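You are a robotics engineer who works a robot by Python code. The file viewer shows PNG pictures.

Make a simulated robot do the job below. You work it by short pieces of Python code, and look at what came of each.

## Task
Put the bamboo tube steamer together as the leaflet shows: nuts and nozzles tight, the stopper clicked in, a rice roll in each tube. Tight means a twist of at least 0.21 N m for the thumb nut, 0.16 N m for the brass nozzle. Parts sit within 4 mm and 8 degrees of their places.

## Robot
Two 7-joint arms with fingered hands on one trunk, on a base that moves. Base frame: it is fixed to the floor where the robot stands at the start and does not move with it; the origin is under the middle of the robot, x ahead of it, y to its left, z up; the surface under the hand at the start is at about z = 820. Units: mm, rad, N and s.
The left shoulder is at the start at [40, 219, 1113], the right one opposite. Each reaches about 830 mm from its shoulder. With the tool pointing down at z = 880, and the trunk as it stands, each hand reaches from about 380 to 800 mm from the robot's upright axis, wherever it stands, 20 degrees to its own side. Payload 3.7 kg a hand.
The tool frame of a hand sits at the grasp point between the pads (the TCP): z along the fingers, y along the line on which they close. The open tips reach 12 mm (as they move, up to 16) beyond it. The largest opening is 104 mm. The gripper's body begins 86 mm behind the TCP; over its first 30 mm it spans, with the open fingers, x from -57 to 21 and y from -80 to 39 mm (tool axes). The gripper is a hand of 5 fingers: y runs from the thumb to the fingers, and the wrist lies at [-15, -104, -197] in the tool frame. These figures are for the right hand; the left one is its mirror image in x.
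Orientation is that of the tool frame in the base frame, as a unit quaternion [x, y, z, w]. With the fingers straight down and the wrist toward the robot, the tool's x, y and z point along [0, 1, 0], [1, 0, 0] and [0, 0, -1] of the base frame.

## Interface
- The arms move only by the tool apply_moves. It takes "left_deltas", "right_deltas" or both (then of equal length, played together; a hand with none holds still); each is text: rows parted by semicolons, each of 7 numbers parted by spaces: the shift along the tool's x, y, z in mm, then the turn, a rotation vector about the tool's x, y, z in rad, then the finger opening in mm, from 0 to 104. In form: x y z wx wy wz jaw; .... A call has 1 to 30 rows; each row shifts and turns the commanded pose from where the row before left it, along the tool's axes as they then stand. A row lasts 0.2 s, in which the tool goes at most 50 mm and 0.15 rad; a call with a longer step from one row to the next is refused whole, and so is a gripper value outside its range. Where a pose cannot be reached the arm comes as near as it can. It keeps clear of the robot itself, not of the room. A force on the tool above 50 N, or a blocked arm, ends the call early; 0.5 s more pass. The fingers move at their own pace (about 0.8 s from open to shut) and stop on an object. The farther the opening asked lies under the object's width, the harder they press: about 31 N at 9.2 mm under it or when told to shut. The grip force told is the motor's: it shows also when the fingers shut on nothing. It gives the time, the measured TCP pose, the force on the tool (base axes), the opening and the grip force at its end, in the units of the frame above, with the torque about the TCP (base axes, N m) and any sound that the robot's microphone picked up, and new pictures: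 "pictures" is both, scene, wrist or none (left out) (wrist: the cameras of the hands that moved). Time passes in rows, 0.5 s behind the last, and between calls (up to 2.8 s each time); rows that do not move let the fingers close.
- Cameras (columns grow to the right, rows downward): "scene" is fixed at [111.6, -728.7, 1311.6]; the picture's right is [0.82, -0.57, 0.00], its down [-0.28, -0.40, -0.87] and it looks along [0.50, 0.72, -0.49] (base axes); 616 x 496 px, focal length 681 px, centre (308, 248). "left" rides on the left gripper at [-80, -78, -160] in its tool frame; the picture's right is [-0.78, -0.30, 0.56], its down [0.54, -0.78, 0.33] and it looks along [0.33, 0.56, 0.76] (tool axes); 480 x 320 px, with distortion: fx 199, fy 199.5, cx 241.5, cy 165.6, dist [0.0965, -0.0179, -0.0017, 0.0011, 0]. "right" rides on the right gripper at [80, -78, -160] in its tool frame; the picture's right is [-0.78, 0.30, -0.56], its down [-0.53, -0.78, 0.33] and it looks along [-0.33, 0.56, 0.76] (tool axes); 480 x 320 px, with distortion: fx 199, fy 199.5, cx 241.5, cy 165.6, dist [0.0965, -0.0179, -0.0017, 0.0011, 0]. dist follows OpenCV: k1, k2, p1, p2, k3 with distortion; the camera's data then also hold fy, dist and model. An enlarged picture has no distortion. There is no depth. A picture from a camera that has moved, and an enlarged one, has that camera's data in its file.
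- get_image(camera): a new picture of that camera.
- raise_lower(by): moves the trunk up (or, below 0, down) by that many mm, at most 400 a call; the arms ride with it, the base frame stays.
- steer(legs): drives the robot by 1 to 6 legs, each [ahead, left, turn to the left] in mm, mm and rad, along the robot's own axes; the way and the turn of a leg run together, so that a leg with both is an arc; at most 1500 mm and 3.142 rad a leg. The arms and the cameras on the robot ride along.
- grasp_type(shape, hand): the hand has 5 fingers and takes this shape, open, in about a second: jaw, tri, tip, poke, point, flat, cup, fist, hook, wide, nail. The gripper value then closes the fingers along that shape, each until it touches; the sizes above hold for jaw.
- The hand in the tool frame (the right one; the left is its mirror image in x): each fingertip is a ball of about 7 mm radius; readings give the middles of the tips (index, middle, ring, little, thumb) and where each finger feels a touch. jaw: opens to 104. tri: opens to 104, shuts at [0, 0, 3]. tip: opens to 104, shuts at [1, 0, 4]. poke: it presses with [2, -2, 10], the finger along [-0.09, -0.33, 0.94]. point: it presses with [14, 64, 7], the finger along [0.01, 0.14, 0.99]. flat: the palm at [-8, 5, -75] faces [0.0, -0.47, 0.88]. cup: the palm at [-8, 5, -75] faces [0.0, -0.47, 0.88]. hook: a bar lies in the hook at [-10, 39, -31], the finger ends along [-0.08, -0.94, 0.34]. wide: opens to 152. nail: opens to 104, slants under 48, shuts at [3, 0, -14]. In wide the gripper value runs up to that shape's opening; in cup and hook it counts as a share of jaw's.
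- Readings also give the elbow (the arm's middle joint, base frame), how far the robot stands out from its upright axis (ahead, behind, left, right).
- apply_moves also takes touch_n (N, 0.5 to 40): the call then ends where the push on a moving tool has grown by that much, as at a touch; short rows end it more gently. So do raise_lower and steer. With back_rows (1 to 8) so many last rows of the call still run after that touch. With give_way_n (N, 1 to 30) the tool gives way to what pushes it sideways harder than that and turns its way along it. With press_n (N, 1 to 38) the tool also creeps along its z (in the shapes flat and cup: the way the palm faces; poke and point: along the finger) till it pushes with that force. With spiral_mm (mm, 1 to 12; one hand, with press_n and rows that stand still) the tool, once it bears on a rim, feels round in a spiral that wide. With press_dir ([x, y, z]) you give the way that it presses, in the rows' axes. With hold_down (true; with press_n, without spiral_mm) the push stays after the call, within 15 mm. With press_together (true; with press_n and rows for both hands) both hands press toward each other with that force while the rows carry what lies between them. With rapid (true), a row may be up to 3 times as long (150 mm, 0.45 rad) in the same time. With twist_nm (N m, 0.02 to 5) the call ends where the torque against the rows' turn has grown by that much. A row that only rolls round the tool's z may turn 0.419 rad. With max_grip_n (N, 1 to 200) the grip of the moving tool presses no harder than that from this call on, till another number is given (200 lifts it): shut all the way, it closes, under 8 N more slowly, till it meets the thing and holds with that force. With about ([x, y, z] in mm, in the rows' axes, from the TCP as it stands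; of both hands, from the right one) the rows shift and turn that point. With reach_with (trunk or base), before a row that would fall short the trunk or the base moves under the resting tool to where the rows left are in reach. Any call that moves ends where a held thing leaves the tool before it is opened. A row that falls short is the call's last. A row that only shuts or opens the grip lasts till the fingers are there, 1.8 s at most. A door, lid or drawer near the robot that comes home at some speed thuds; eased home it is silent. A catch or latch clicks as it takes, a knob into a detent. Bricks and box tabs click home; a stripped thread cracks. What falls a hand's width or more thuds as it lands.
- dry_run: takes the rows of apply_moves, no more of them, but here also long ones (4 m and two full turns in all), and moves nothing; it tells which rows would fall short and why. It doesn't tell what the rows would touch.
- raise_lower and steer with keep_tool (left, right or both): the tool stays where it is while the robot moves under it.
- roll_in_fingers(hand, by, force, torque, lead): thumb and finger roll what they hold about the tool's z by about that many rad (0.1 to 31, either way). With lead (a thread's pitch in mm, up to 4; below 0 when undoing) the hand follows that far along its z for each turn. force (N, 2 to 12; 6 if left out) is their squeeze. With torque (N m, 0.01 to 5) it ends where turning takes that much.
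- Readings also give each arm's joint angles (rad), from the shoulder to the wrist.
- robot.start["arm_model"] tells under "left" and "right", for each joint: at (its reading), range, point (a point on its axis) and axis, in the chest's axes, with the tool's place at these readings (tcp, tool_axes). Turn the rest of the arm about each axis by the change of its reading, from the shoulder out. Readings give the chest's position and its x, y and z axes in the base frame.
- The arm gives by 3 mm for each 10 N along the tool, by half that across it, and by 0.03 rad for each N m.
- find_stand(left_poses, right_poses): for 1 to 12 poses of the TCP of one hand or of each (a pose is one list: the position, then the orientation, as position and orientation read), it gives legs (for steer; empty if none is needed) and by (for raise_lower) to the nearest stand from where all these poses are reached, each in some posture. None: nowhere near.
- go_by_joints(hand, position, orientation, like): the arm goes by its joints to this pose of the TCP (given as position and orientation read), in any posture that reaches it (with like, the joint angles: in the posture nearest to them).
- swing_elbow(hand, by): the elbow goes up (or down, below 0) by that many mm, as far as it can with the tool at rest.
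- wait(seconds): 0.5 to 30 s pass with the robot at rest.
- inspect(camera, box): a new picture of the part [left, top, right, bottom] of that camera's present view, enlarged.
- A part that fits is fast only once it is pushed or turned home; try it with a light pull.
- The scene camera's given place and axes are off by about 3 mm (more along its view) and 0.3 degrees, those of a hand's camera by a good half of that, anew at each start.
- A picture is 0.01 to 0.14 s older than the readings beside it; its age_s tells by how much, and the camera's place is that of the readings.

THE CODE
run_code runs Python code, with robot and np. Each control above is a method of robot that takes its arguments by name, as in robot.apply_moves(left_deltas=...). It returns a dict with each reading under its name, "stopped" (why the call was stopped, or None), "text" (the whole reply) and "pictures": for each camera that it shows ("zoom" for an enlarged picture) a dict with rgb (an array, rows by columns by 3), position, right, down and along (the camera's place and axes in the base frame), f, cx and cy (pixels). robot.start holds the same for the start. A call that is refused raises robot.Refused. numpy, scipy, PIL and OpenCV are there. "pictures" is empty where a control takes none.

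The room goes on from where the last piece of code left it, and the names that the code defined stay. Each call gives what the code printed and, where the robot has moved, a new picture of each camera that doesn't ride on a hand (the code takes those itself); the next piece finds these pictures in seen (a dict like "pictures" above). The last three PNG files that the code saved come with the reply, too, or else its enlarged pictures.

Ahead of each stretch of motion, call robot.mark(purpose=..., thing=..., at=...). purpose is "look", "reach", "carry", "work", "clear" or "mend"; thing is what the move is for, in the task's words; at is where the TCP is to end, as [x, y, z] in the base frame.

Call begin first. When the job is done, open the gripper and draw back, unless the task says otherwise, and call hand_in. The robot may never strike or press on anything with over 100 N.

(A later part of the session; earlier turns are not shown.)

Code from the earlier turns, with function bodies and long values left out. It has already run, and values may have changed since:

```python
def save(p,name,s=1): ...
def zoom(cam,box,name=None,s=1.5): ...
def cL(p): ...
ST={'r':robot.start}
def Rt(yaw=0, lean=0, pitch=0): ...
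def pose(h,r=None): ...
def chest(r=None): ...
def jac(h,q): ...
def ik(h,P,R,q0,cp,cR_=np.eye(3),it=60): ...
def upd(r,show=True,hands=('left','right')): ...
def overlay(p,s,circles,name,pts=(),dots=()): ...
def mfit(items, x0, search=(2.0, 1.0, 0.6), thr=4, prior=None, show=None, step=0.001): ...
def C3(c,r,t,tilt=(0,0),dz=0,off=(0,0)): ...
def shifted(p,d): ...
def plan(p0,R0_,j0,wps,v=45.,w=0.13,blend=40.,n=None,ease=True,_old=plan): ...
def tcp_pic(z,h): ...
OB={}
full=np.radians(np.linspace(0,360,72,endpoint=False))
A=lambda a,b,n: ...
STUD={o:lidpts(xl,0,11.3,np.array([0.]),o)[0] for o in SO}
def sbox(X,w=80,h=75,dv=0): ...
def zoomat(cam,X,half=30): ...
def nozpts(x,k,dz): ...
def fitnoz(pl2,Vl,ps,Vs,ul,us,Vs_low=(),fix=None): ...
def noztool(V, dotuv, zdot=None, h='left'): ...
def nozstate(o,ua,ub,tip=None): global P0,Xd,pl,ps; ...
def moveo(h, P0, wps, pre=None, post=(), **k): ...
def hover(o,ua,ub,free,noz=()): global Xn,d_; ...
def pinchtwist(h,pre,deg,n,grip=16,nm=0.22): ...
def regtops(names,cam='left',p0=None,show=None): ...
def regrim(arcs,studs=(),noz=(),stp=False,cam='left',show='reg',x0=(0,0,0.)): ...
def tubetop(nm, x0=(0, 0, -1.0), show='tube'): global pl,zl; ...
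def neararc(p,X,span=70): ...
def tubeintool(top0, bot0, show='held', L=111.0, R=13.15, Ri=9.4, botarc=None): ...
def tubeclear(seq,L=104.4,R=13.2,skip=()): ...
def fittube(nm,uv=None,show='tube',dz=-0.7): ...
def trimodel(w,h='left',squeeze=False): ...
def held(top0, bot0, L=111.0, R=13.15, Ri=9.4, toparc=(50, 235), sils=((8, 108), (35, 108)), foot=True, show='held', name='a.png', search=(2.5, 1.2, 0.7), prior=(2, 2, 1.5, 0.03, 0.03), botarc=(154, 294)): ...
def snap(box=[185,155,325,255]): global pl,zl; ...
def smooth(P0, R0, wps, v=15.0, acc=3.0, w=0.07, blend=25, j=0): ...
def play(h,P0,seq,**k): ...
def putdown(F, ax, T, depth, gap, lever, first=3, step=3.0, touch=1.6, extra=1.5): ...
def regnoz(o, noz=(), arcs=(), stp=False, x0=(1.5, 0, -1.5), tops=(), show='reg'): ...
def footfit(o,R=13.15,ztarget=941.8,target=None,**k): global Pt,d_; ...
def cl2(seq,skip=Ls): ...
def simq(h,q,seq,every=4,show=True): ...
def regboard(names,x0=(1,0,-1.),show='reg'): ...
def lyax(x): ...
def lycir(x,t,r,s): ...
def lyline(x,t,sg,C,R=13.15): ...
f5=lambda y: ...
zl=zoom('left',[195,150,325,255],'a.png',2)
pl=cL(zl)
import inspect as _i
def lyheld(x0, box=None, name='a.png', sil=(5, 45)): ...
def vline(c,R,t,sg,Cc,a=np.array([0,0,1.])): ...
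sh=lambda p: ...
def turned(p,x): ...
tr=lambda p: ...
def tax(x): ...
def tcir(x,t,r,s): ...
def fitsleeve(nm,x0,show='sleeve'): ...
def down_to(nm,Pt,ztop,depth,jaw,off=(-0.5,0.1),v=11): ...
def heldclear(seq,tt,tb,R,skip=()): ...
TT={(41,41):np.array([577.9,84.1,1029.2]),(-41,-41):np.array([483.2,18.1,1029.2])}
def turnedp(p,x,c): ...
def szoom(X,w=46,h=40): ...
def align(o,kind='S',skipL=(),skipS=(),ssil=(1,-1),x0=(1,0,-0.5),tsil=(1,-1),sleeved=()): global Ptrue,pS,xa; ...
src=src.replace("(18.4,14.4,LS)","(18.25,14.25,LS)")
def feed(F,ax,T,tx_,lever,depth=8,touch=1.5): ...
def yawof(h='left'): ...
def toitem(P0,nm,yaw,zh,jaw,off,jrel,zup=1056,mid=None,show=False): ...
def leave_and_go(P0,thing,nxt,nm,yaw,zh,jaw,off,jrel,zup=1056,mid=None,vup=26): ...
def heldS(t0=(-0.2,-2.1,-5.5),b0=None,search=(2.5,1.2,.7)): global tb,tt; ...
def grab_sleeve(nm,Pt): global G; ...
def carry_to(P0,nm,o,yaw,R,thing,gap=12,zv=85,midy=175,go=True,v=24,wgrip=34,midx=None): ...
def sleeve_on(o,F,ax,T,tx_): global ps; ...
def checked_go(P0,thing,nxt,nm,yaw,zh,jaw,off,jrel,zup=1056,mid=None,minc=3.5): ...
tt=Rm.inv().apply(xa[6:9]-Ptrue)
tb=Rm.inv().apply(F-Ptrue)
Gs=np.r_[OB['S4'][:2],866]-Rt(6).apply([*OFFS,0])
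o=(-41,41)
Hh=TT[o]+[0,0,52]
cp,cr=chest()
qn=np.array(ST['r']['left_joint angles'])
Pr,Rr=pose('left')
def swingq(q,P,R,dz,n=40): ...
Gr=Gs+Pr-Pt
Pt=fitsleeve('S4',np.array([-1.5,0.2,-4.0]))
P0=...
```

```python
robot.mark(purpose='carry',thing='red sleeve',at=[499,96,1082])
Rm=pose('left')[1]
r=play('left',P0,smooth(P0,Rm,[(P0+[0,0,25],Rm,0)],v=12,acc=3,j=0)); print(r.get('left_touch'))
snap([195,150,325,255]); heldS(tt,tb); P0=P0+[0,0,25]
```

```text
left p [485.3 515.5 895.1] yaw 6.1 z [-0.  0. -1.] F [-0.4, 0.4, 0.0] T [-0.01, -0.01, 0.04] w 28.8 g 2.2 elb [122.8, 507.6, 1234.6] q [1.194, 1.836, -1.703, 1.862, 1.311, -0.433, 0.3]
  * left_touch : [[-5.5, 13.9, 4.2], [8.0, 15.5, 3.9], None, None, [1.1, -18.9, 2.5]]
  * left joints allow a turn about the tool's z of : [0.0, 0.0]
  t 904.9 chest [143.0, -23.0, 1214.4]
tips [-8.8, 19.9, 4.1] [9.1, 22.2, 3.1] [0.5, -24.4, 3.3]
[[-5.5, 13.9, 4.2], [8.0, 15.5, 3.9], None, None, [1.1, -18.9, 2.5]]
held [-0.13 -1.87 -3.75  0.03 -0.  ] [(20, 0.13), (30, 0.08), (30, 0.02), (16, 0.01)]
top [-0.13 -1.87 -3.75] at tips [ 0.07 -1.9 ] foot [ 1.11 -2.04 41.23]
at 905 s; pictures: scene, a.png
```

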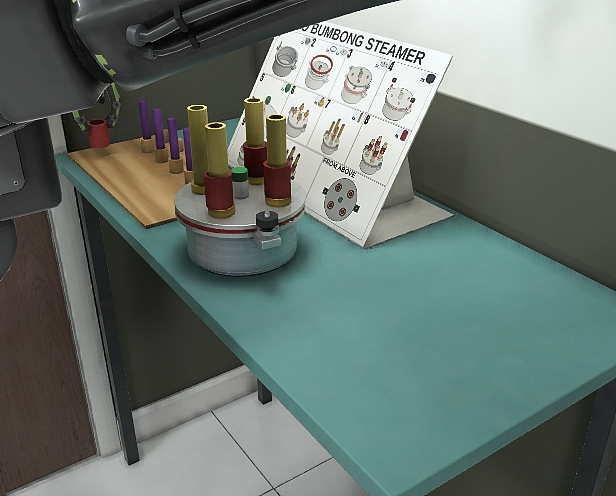

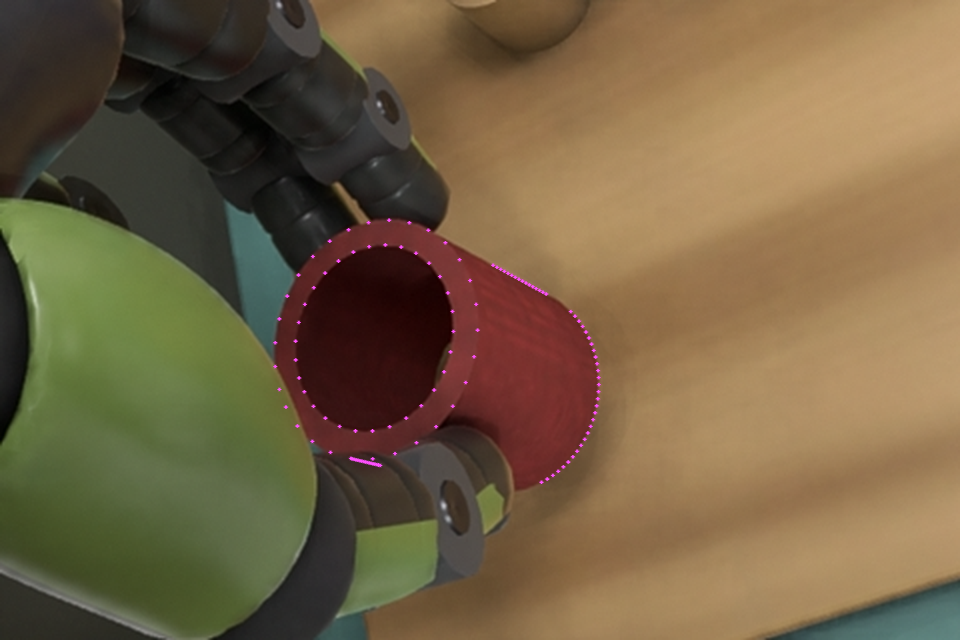

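```python
Hh=carry_to(P0,'S4',o,-45,18.5,'red sleeve',zv=50,v=25,midx=512)
if Hh is not None:
    snap([195,150,325,255]); heldS(tt,tb); ps=szoom(TT[o]+[0,0,16],60,60)
    F,ax,T,tx_=align(o,x0=(1.5,-0.5,-2.2),sleeved=((41,41),(41,-41),(-41,-41)),skipL=((41,41),))
```

```text
28 rows; hand ('R4', 'index', 31.1) held ('B-4141', 'held', 11.7)
every row is in reach
left p [ 497.6   95.2 1084.6] yaw -44.8 z [-0.  0. -1.] F [-0.6, -0.8, -0.3] T [0.01, -0.03, -0.01] w 30.0 g 3.1 elb [361.3, 456.4, 1215.6] q [1.543, 1.03, -1.248, 2.403, 1.412, -1.253, 0.63]
  * left_touch : [[-5.8, 13.9, 4.2], [8.0, 15.3, 4.5], None, None, [1.0, -18.8, 2.4]]
  * left joints allow a turn about the tool's z of : [3.665, -2.967]
  t 911.6 chest [144.3, -24.0, 1216.5]
tips [-8.8, 19.9, 4.1] [9.1, 22.2, 3.1] [0.5, -24.4, 3.3]
[[-5.8, 13.9, 4.2], [8.0, 15.3, 4.5], None, None, [1.0, -18.8, 2.4]]
held [ 0.4  -1.27 -3.48 -0.03  0.03] [(18, 0.25), (25, 0.23), (14, 0.19), (14, 0.12), (15, 0.1)]
top [ 0.4  -1.27 -3.48] at tips [ 0.19 -1.09] foot [-0.92 -0.11 41.48]
cam [ 0.8 -0.6 -1.5  2.  -4.8  3.2] tcp [ 499.6   94.9 1083.3]
foot [ 498.29   95.2  1041.91] axis x100 [  -0.9   -2.7 -100. ] tube top [ 497.14   98.55 1029.2 ] tube axis x100 [  -0.1    0.5 -100. ] corr [-1.15  3.35] gap 12.7
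{(-41, 41): [497.1, 98.5], (-41, -41): [483.0, 17.9], (41, 41): [578.2, 84.7], (41, -41): [564.4, 4.0]}
at 912 s; pictures: scene, a.png, b.png
```

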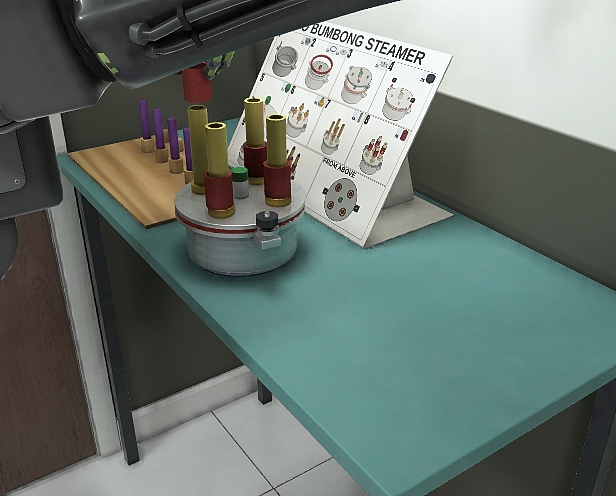

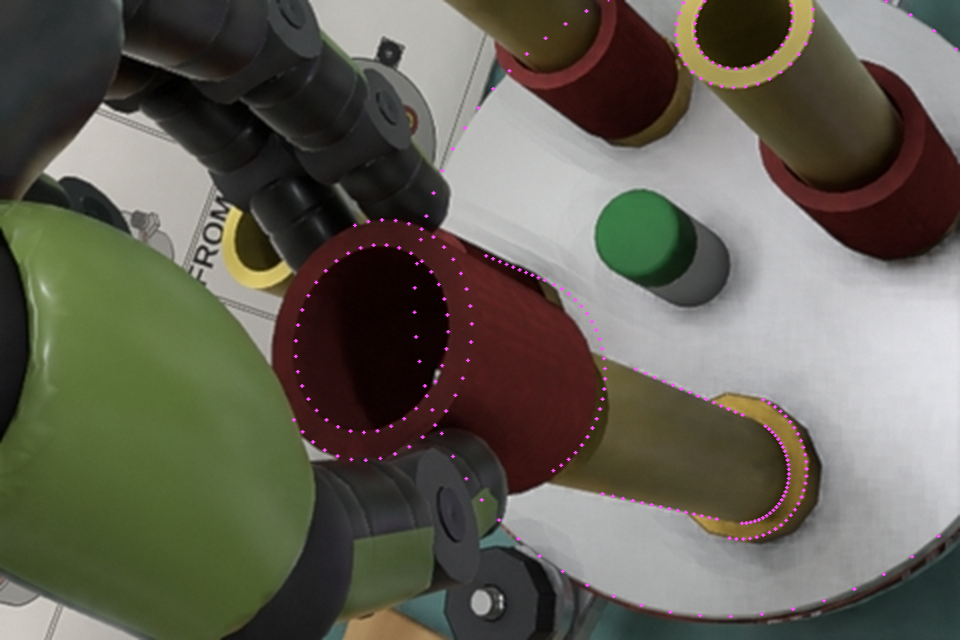

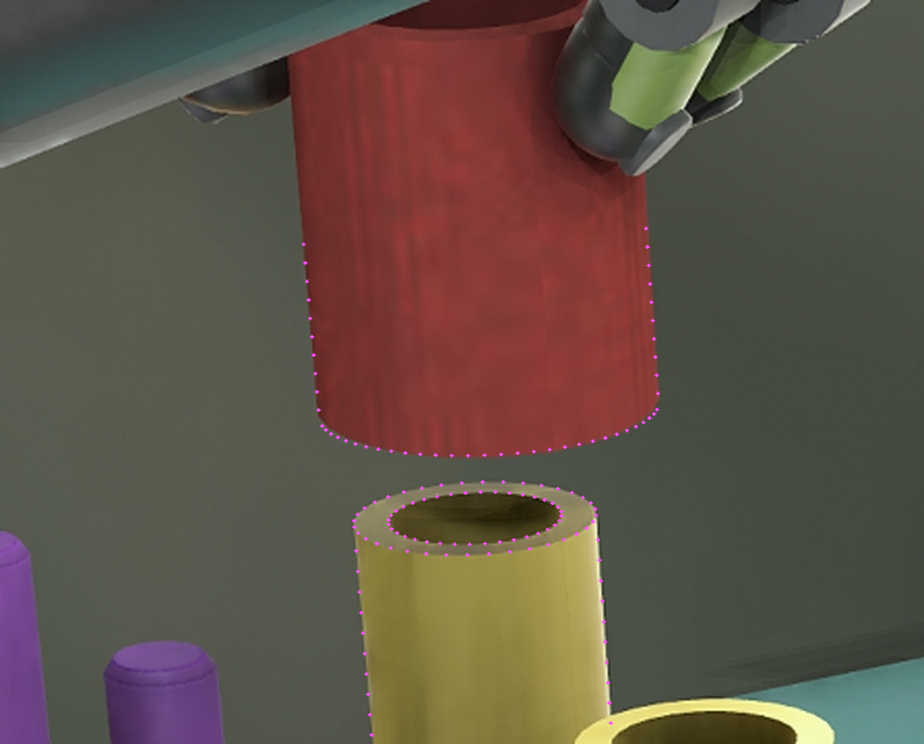

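```python
heldS((-0.1,-1.8,-3.6),(2.4,-2.4,41.3),search=(1.0,.7,.5))
exec(src.replace("search=(2.5,1.6,1.0,.6)","search=SRCH")); SRCH=(1.2,.9,.6)
F,ax,T,tx_=align(o,x0=(0.8,-0.6,-1.5),sleeved=((41,41),(41,-41),(-41,-41)),skipL=((41,41),))
save(zl,'c.png',2)
```

```text
held [ 0.43 -1.68 -3.92  0.03 -0.02] [(19, 0.1), (30, 0.08), (28, 0.06), (16, 0.04), (2, 0.2)]
top [ 0.43 -1.68 -3.92] at tips [ 0.62 -1.83] foot [ 1.61 -2.57 41.06]
cam [ 1.5  0.6 -1.4 -1.9 -2.1  0.9] tcp [ 499.9   95.2 1083.1]
foot [ 499.44   98.11 1041.79] axis x100 [   0.5    3.1 -100. ] tube top [ 497.11   98.56 1029.2 ] tube axis x100 [   0.4    0.2 -100. ] corr [-2.32  0.45] gap 12.6
{(-41, 41): [497.1, 98.6], (-41, -41): [483.0, 18.0], (41, 41): [578.2, 84.7], (41, -41): [564.3, 4.0]}
at 912 s; pictures: a.png, b.png, c.png
```

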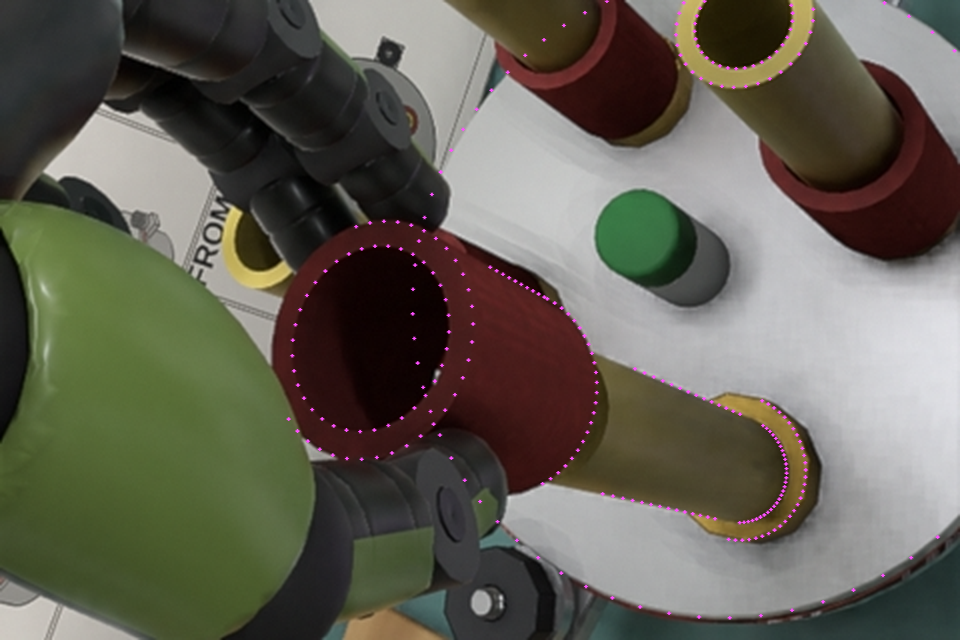

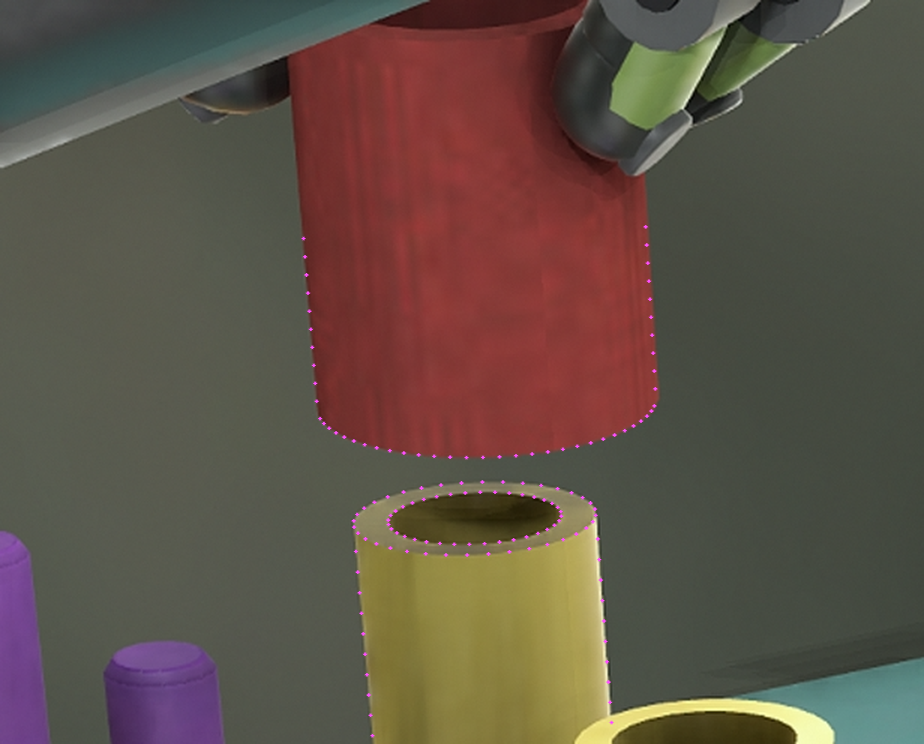

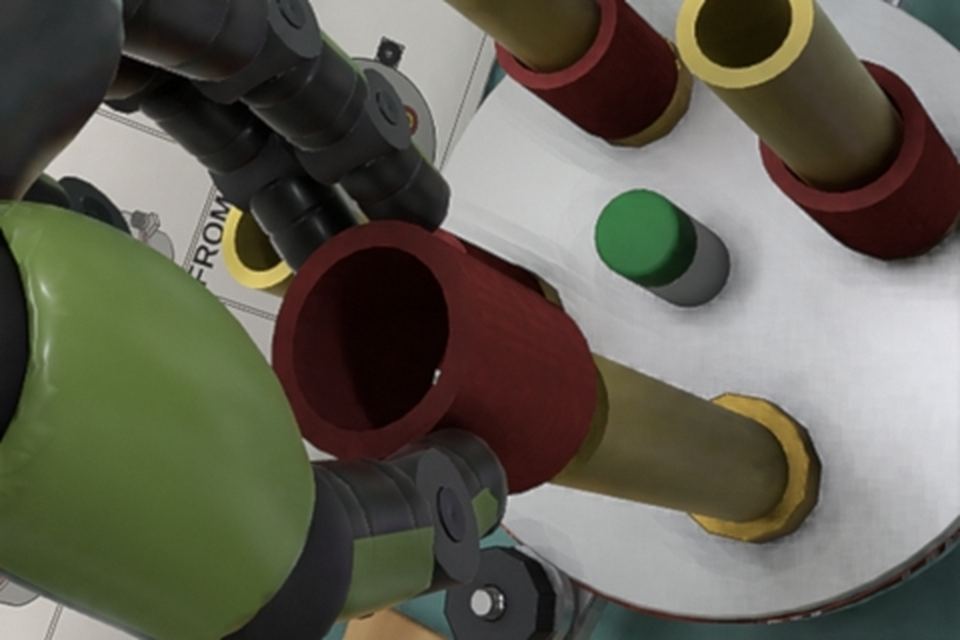

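```python
def heldS(t0=(-0.2,-2.1,-5.5),b0=None,search=(1.2,.8,.6)):
    global tt,tb
    tt,tb=held(np.array(t0),np.array(t0)+[0,0,45] if b0 is None else np.array(b0),L=45.,R=18.25,Ri=14.25,toparc=(0,350),sils=((22,43),(2,10)),botarc=(160,270),prior=(1,1,1,.03,.03),search=search)
PALM=67.
th=(ax+tx_)/np.linalg.norm(ax+tx_)
ok=sleeve_on(o,F,ax,T,th)
```

```text
left p [ 495.1   97.6 1063.6] yaw -45.0 z [ 0.   -0.01 -1.  ] F [0.4, -0.1, -1.4] T [-0.02, 0.0, -0.01] w 28.7 g 2.7 elb [354.3, 461.8, 1204.8] q [1.482, 1.061, -1.272, 2.429, 1.342, -1.204, 0.63]
  * left_touch : [[-5.4, 14.7, 3.6], [8.2, 15.6, 4.2], None, None, [1.1, -19.2, 2.8]]
  * left joints allow a turn about the tool's z of : [3.665, -0.349]
  t 913.6 chest [144.2, -24.0, 1216.5]
down 21.0 [[-5.4, 14.7, 3.6], [8.2, 15.6, 4.2], None, None, [1.1, -19.2, 2.8]]
held [ 0.27 -1.54 -3.55  0.03 -0.01] [(19, 0.14), (30, 0.06), (30, 0.03), (13, 0.03), (4, 0.18)]
top [ 0.27 -1.54 -3.55] at tips [ 0.45 -1.64] foot [ 1.45 -2.13 41.43]
moved in grip 0.44
rest 99.80000000000007 gap after 2.0
left p [496.1  95.3 964.3] yaw -45.0 z [ 0.   -0.01 -1.  ] F [0.0, -0.6, -0.1] T [-0.01, 0.05, 0.02] w 29.0 g 1.9 elb [343.8, 461.9, 1163.3] q [1.236, 1.068, -1.442, 2.421, 0.962, -1.037, 0.663]
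  * left_touch : [[-5.4, 13.6, 3.7], [8.0, 15.6, 3.6], None, None, [0.9, -19.0, 3.0]]
  * left joints allow a turn about the tool's z of : [3.84, -1.92]
  t 918.5 chest [144.2, -24.0, 1216.5]
down 99.29999999999995 [[-5.4, 13.6, 3.7], [8.0, 15.6, 3.6], None, None, [0.9, -19.0, 3.0]]
at 919 s; pictures: scene, a.png, b.png
```

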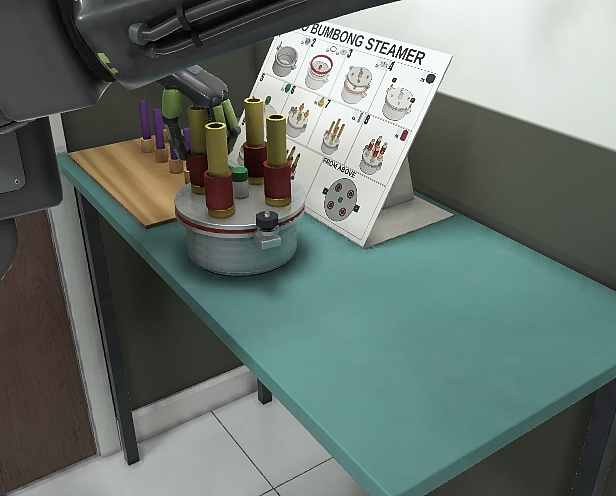

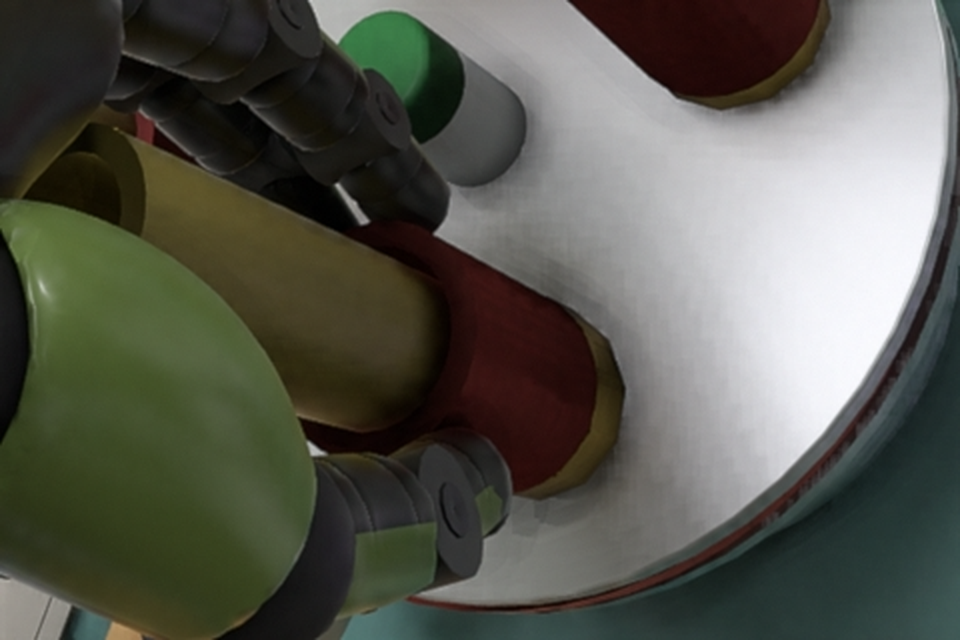

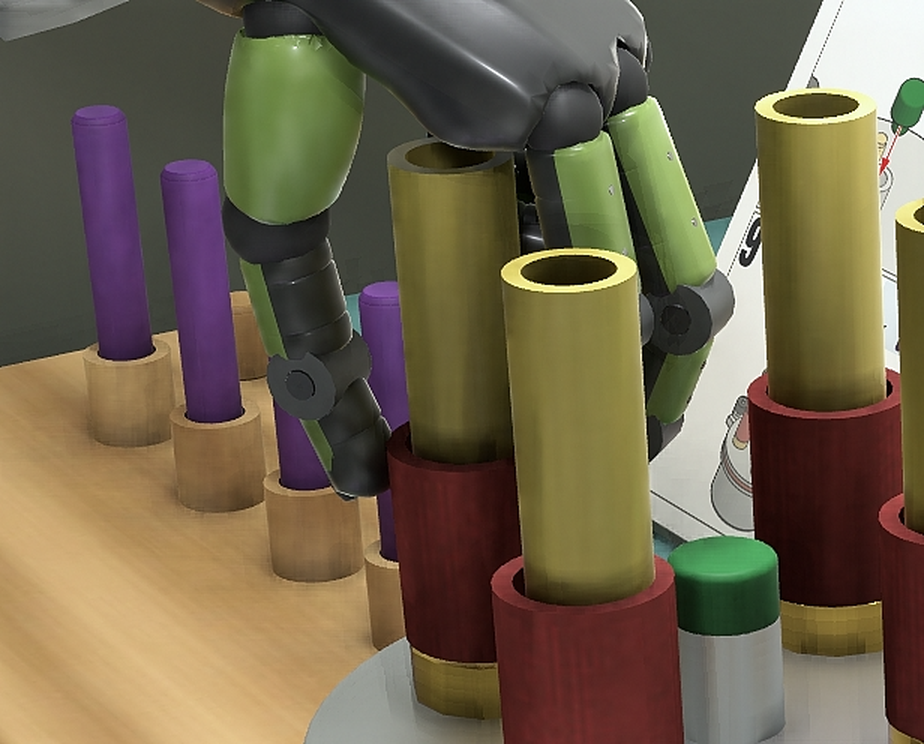

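```python
OB.pop('S4'); OB['V-4141']=[*STUD[o][:2],18.5,964.5]
cp,cr=chest(); qn=np.array(ST['r']['left_joint angles'])
for k in TT:
    for yw in(-45,):
        Pq=TT[k]+[0,0,112]; Q=simq('left',qn,plan(*pose('left'),30,[(Pq,Rt(yw),30)],v=10),show=False); print(k,yw,Q[-1].round(2))
OFFR=(0.0,0.3)
P0=np.r_[TT[o][:2],962.5]-pose('left')[1].apply([0.4,-1.6,0])
def toitem(P0,nm,yaw,zh,jaw,off,jrel,zup=1056,mid=None,show=False):
    Rm=pose('left')[1]; Rn=Rt(yaw); H=np.r_[OB[nm][:2],zh]-Rn.apply([*off,0]); P1=np.r_[P0[:2],zup]
    m=np.array(mid if mid is not None else [(P1[0]+H[0])/2,P1[1]+0.45*(H[1]-P1[1]),zup+8],float)
    return P1,H,[(P1+[0,0,10],Rm,jaw),(m,Rt((yawof()+yaw)/2),jaw),(H+[0,0,35],Rn,jaw),(H,Rn,jaw)]
H=checked_go(P0,'red sleeve','rice roll','R1',-45,951,30,OFFR,46,mid=[528,175,1060],minc=3)
if H is not None:
    print(ST['r']['left_fingertips']); snap([205,165,325,265]); save(zl,'a.png',2); zs=zoom('scene',sbox([531,50,975],150,130),'b.png',1.5)
    r=robot.get_image(camera='left'); save(r['pictures']['left'],'c.png',2)
```

```text
(41, 41) -45 [ 1.64  0.87 -1.23  2.04  1.53 -1.31  0.43]
(-41, -41) -45 [ 1.7   0.71 -1.19  2.32  1.46 -1.41  0.88]
(-41, 41) -45 [ 1.67  1.01 -1.17  2.33  1.6  -1.33  0.59]
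(41, -41) -45 [ 1.66  0.63 -1.25  2.03  1.42 -1.35  0.65]
6 9 ('B-4141', 'ring', 4.8) ('R1', 'thumb', 19.0) every row is in reach
left p [ 494.8   95.9 1057. ] yaw -45.0 z [ 0.   -0.01 -1.  ] F [0.9, -0.1, 0.9] T [0.01, -0.02, -0.01] w 45.6 g 0.2 elb [351.2, 459.7, 1204.5] q [1.47, 1.059, -1.293, 2.435, 1.309, -1.189, 0.641]
  * left joints allow a turn about the tool's z of : [3.665, -0.349]
  t 920.9 chest [144.0, -24.3, 1216.6]
left p [568.3 302.4 952.1] yaw -44.8 z [-0.  0. -1.] F [0.9, -0.8, 0.1] T [-0.03, -0.02, -0.04] w 30.7 g 0.0 elb [238.6, 505.3, 1197.8] q [1.155, 1.438, -1.339, 1.934, 1.689, -0.81, -0.394]
  * left joints allow a turn about the tool's z of : [2.967, -2.793]
  t 923.9 chest [143.9, -24.2, 1217.2]
[[-9.1, 22.1, 3.5], [9.0, 21.7, 3.2], [24.6, -7.0, -55.4], [35.5, -8.0, -61.1], [-0.8, -22.8, 3.1]]
at 924 s; pictures: scene, a.png, b.png, c.png
```

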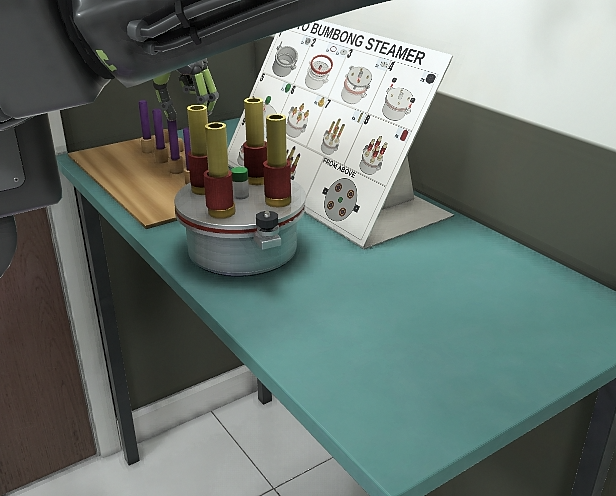

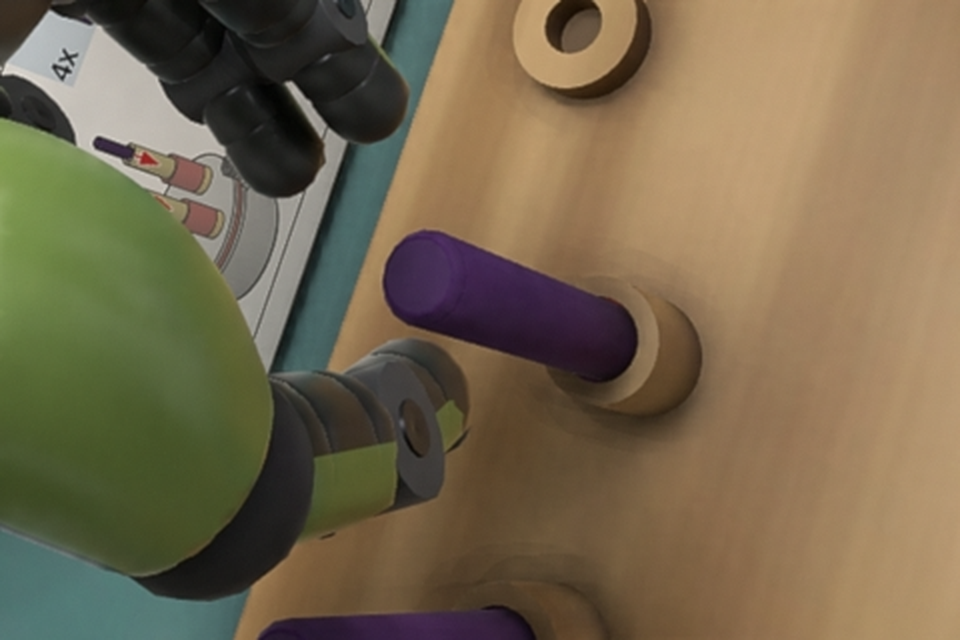

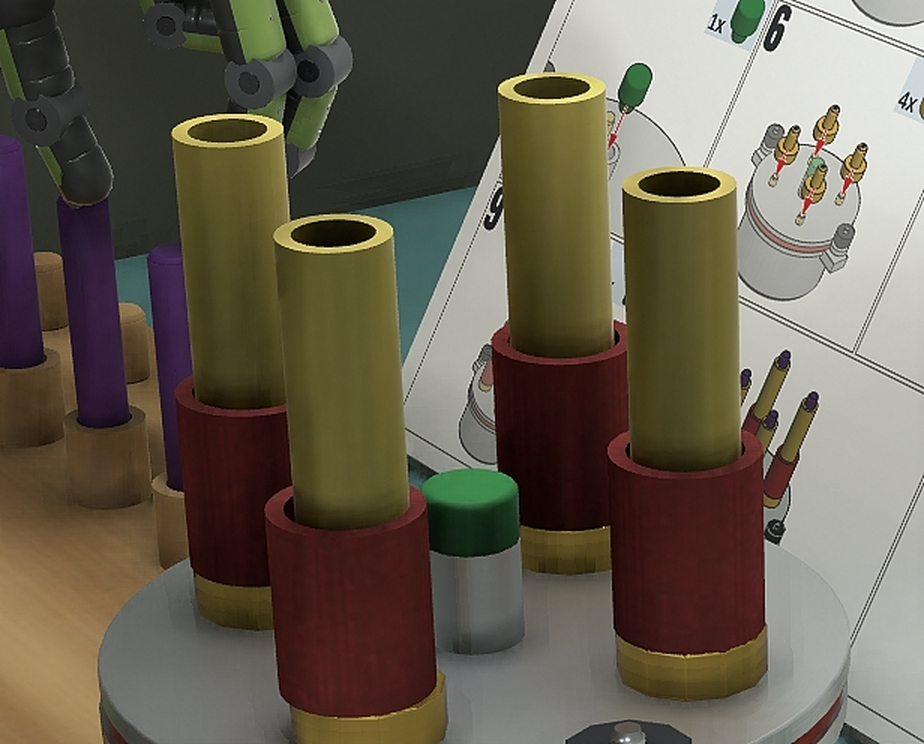

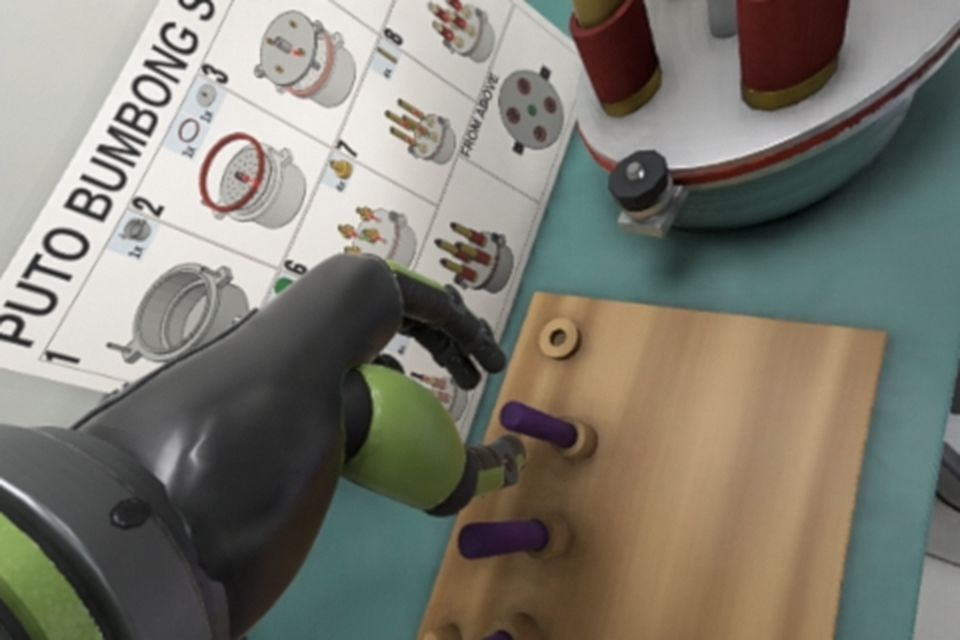

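```python
RR,LR=7.6,100.
RBOX=[205,165,325,265]
def fitroll(nm,x0,others=(),show='roll',search=(3,1.6,1,.6)):
    X=np.array([*OB[nm][:2],926.6]); Hc=np.array([*OB['H'+nm[1]][:2],853.]); f=lambda x:shifted(pl,x[:3]); Cc=pl['position']+np.array(x0)
    aL=np.degrees(np.arctan2(*(Cc-X)[[1,0]])); top=lambda x:X+[x[3],x[4],0]
    def axd(x): a=np.array([-x[3]*.8,-x[4]*.8,-100.]); return a/np.linalg.norm(a)
    it=[(f,lambda x,t:C3(top(x),5.9,t),A(aL+110,aL+250,20)),(f,lambda x,t:vline(top(x),RR,t,1,Cc,axd(x)),np.linspace(6,66,14)),(f,lambda x,t:vline(top(x),RR,t,-1,Cc,axd(x)),np.linspace(6,66,14)),
        (f,lambda x,t:C3(Hc,13.05,t),A(aL-100,aL+100,24)),(f,lambda x,t:C3(Hc-[0,0,27],13.05,t),A(aL-75,aL+75,20))]
    for n in others:
        Y=np.array([*OB[n][:2],OB[n][3]]); p=zoomat('left',Y,24)
        if p is None: continue
        g=lambda x,p=p:shifted(p,x[:3]); a2=np.degrees(np.arctan2(*(Cc-Y)[[1,0]]))
        if n=='W': it.append((g,lambda x,t,Y=Y:C3(Y,16,t),full[::2]))
        elif n[0]=='H': it+=[(g,lambda x,t,Y=Y:C3(Y,13.05,t),A(a2-100,a2+100,24)),(g,lambda x,t,Y=Y:C3(Y-[0,0,27],13.05,t),A(a2-75,a2+75,20))]
    x=mfit(it,[*x0,0,0],search=search,prior=(3,3,2,.3,.3),show=show); overlay(f(x),2,[],'a.png',dots=[g(x,t) for _,g,t in it])
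    Pt=tcp_pic(zl,'left')+x[:3]-[x[3],x[4],0]; print('tcp (roll frame)',Pt.round(2),'roll top in tool',pose('left')[1].inv().apply(X-Pt).round(2)); return Pt
Pt=fitroll('R1',np.array([1.5,0,-1.5]),('W','H2'))
```

```text
roll [ 0.45  0.94  1.62  1.72 -0.36] [(15, 0.09), (14, 0.05), (22, 0.05), (19, 0.11), (36, 0.17), (10, 0.38), (15, 0.15)]
tcp (roll frame) [567.36 302.87 953.84] roll top in tool [ 3.02  2.76 27.23]
at 924 s; pictures: a.png
```

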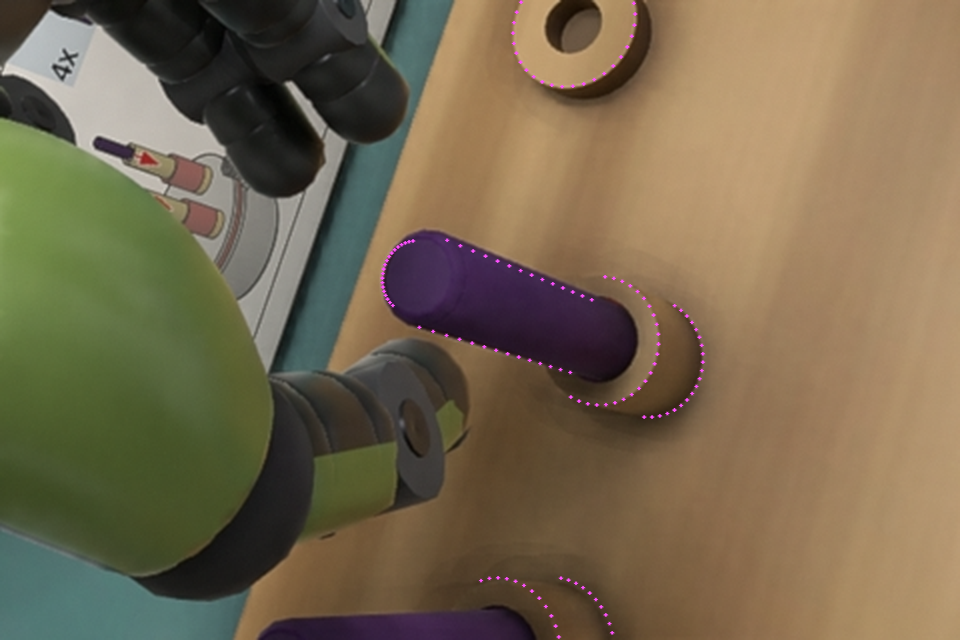

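```python
p3=szoom([570.7,430.9,890],50,75); p4=szoom([570.2,494.6,915],24,20); Cs=p3['position']
X3=np.array([570.7,430.9,926.6]); X4=np.array([570.2,494.6,926.6])
it=[(p3,lambda x,t:vline(X3+[x[0],0,0],x[1],t,1,Cs),np.linspace(-60,-5,20)),(p3,lambda x,t:vline(X3+[x[0],0,0],x[1],t,-1,Cs),np.linspace(-60,-5,20))]
x=mfit(it,[0,7.9],search=(1.5,1,.6),show='R3'); overlay(p3,1.5,[],'b.png',dots=[g(x,t) for _,g,t in it])
overlay(p4,1.5,[],'c.png',dots=[C3(X4,5.9,full[::3]),C3(X4-[0,0,2],x[1],full[::3])])
z1=cL(zoom('left',[243,192,283,222],'a.png',2))
```

```text
R3 [0.49 7.98] [(20, 0.04), (20, 0.03)]
at 924 s; pictures: b.png, c.png, a.png
```

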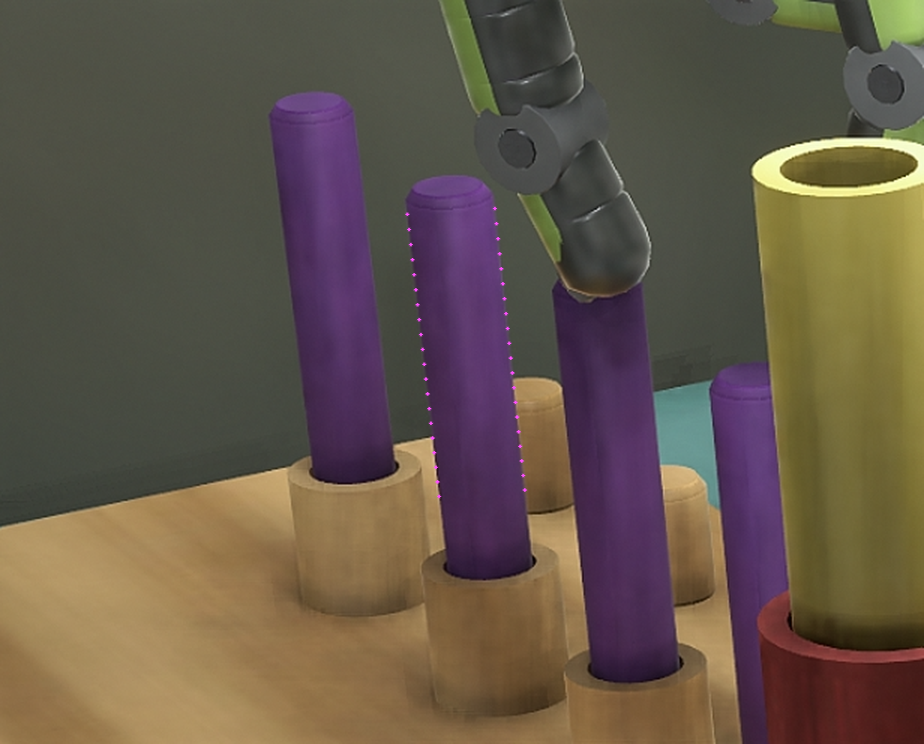

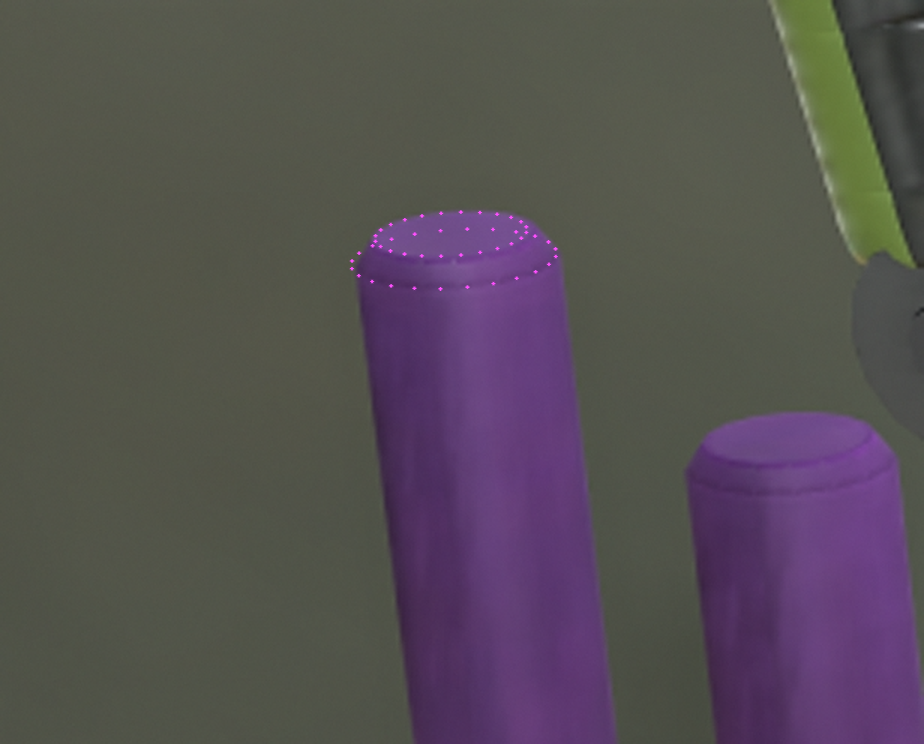

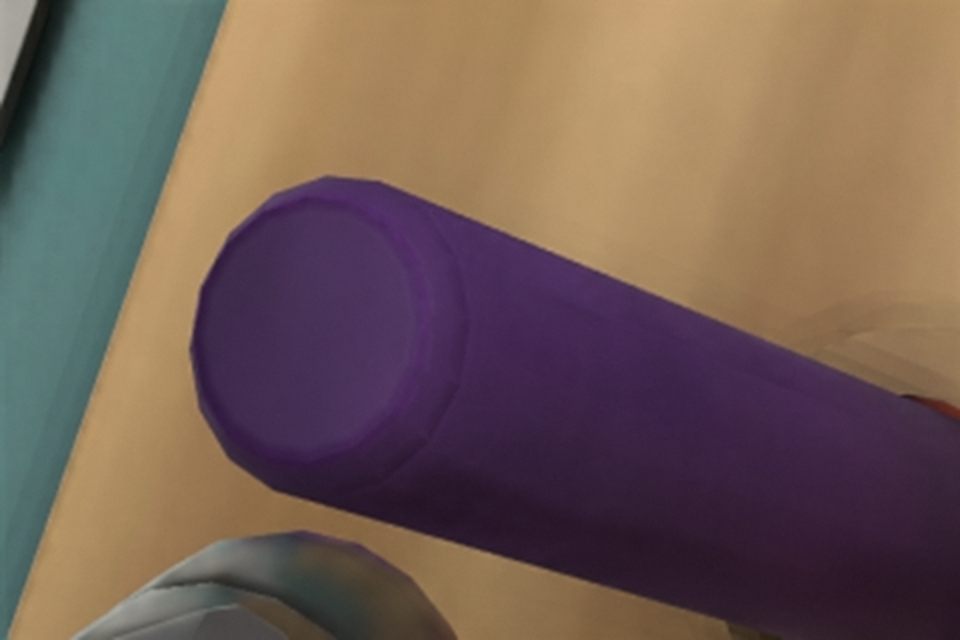

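```python
RR=8.0
for n in('R1','R2','R3','R4'): OB[n]=[OB[n][0],OB[n][1],8.0,926.6]
fr=_i.getsource(fitroll).replace("C3(top(x),5.9,t),A(aL+110,aL+250,20)","C3(top(x)-[0,0,2],7.9,t),A(aL+95,aL+265,24)"); exec(fr)
Pt=fitroll('R1',np.array([0.8,0.5,0.5]),('W','H2'))
Pt=fitroll('R1',np.array([1.5,0,-1.5]),('W','H2'))
```

```text
roll [ 0.41  0.99  1.73  0.94 -0.8 ] [(24, 0.06), (14, 0.16), (14, 0.13), (21, 0.05), (18, 0.12), (36, 0.19), (9, 0.33), (14, 0.16)]
tcp (roll frame) [568.09 303.37 953.95] roll top in tool [ 2.15  2.59 27.34]
roll [ 0.41  1.    1.75  0.95 -0.79] [(24, 0.07), (14, 0.16), (14, 0.13), (21, 0.04), (18, 0.12), (36, 0.19), (9, 0.36), (16, 0.14)]
tcp (roll frame) [568.08 303.37 953.97] roll top in tool [ 2.16  2.6  27.36]
at 924 s; pictures: a.png
```

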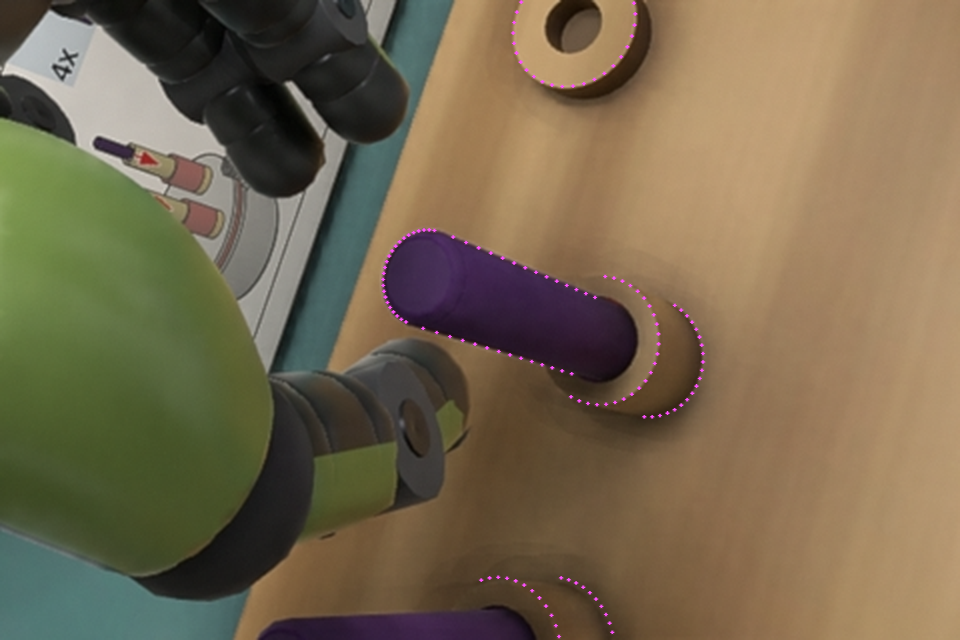

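```python
Rm=pose('left')[1]; Pt=np.array([*OB['R1'][:2],926.6])-Rm.apply([1.4,1.85,25.6])
G=down_to('R1',Pt,926.6,9,27,off=OFFR)
snap(RBOX); Pt=fitroll('R1',np.array([0.4,1,1.]),('W','H2')); print(G, ST['r']['left_fingertips'])
ps=szoom([571.4,303,925],40,36)
tips=lambda Pt:pose('left')[1].apply(np.array(ST['r']['left_fingertips'])[[0,1,4]])+Pt
def ball(c,r,p,n=24):
    d=c-p['position']; d/=np.linalg.norm(d); e1=np.cross(d,[0,0,1]); e1/=np.linalg.norm(e1); e2=np.cross(d,e1); t=np.linspace(0,6.283,n); return c+r*(np.outer(np.cos(t),e1)+np.outer(np.sin(t),e2))
overlay(ps,1.5,[],'b.png',dots=[ball(c,r_,ps) for c,r_ in zip(tips(Pt),(7,7,7.8))]+[C3([571.4,303.1,924.6],8,full[::3])])
```

```text
left p [570.7 301.2 920.5] yaw -45.0 z [ 0.01 -0.   -1.  ] F [0.3, -0.4, -0.8] T [0.04, 0.02, 0.0] w 28.1 g 0.1 elb [242.6, 504.6, 1190.4] q [1.093, 1.415, -1.37, 1.901, 1.672, -0.721, -0.428]
  * left joints allow a turn about the tool's z of : [2.967, -2.793]
  t 925.2 chest [144.0, -24.2, 1217.2]
roll [-0.07  1.09  1.82  1.   -0.83] [(24, 0.07), (14, 0.2), (12, 0.16), (21, 0.1), (20, 0.1), (36, 0.13), (10, 0.2), (16, 0.17)]
tcp (roll frame) [569.97 302.74 922.25] roll top in tool [ 1.25  0.77 -4.34]
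[571.16 303.3  921.1 ] [[-9.4, 20.7, 4.0], [8.8, 21.2, 4.9], [24.6, -7.0, -55.4], [37.7, -8.5, -60.8], [-0.7, -22.0, 4.0]]
at 925 s; pictures: scene, a.png, b.png
```

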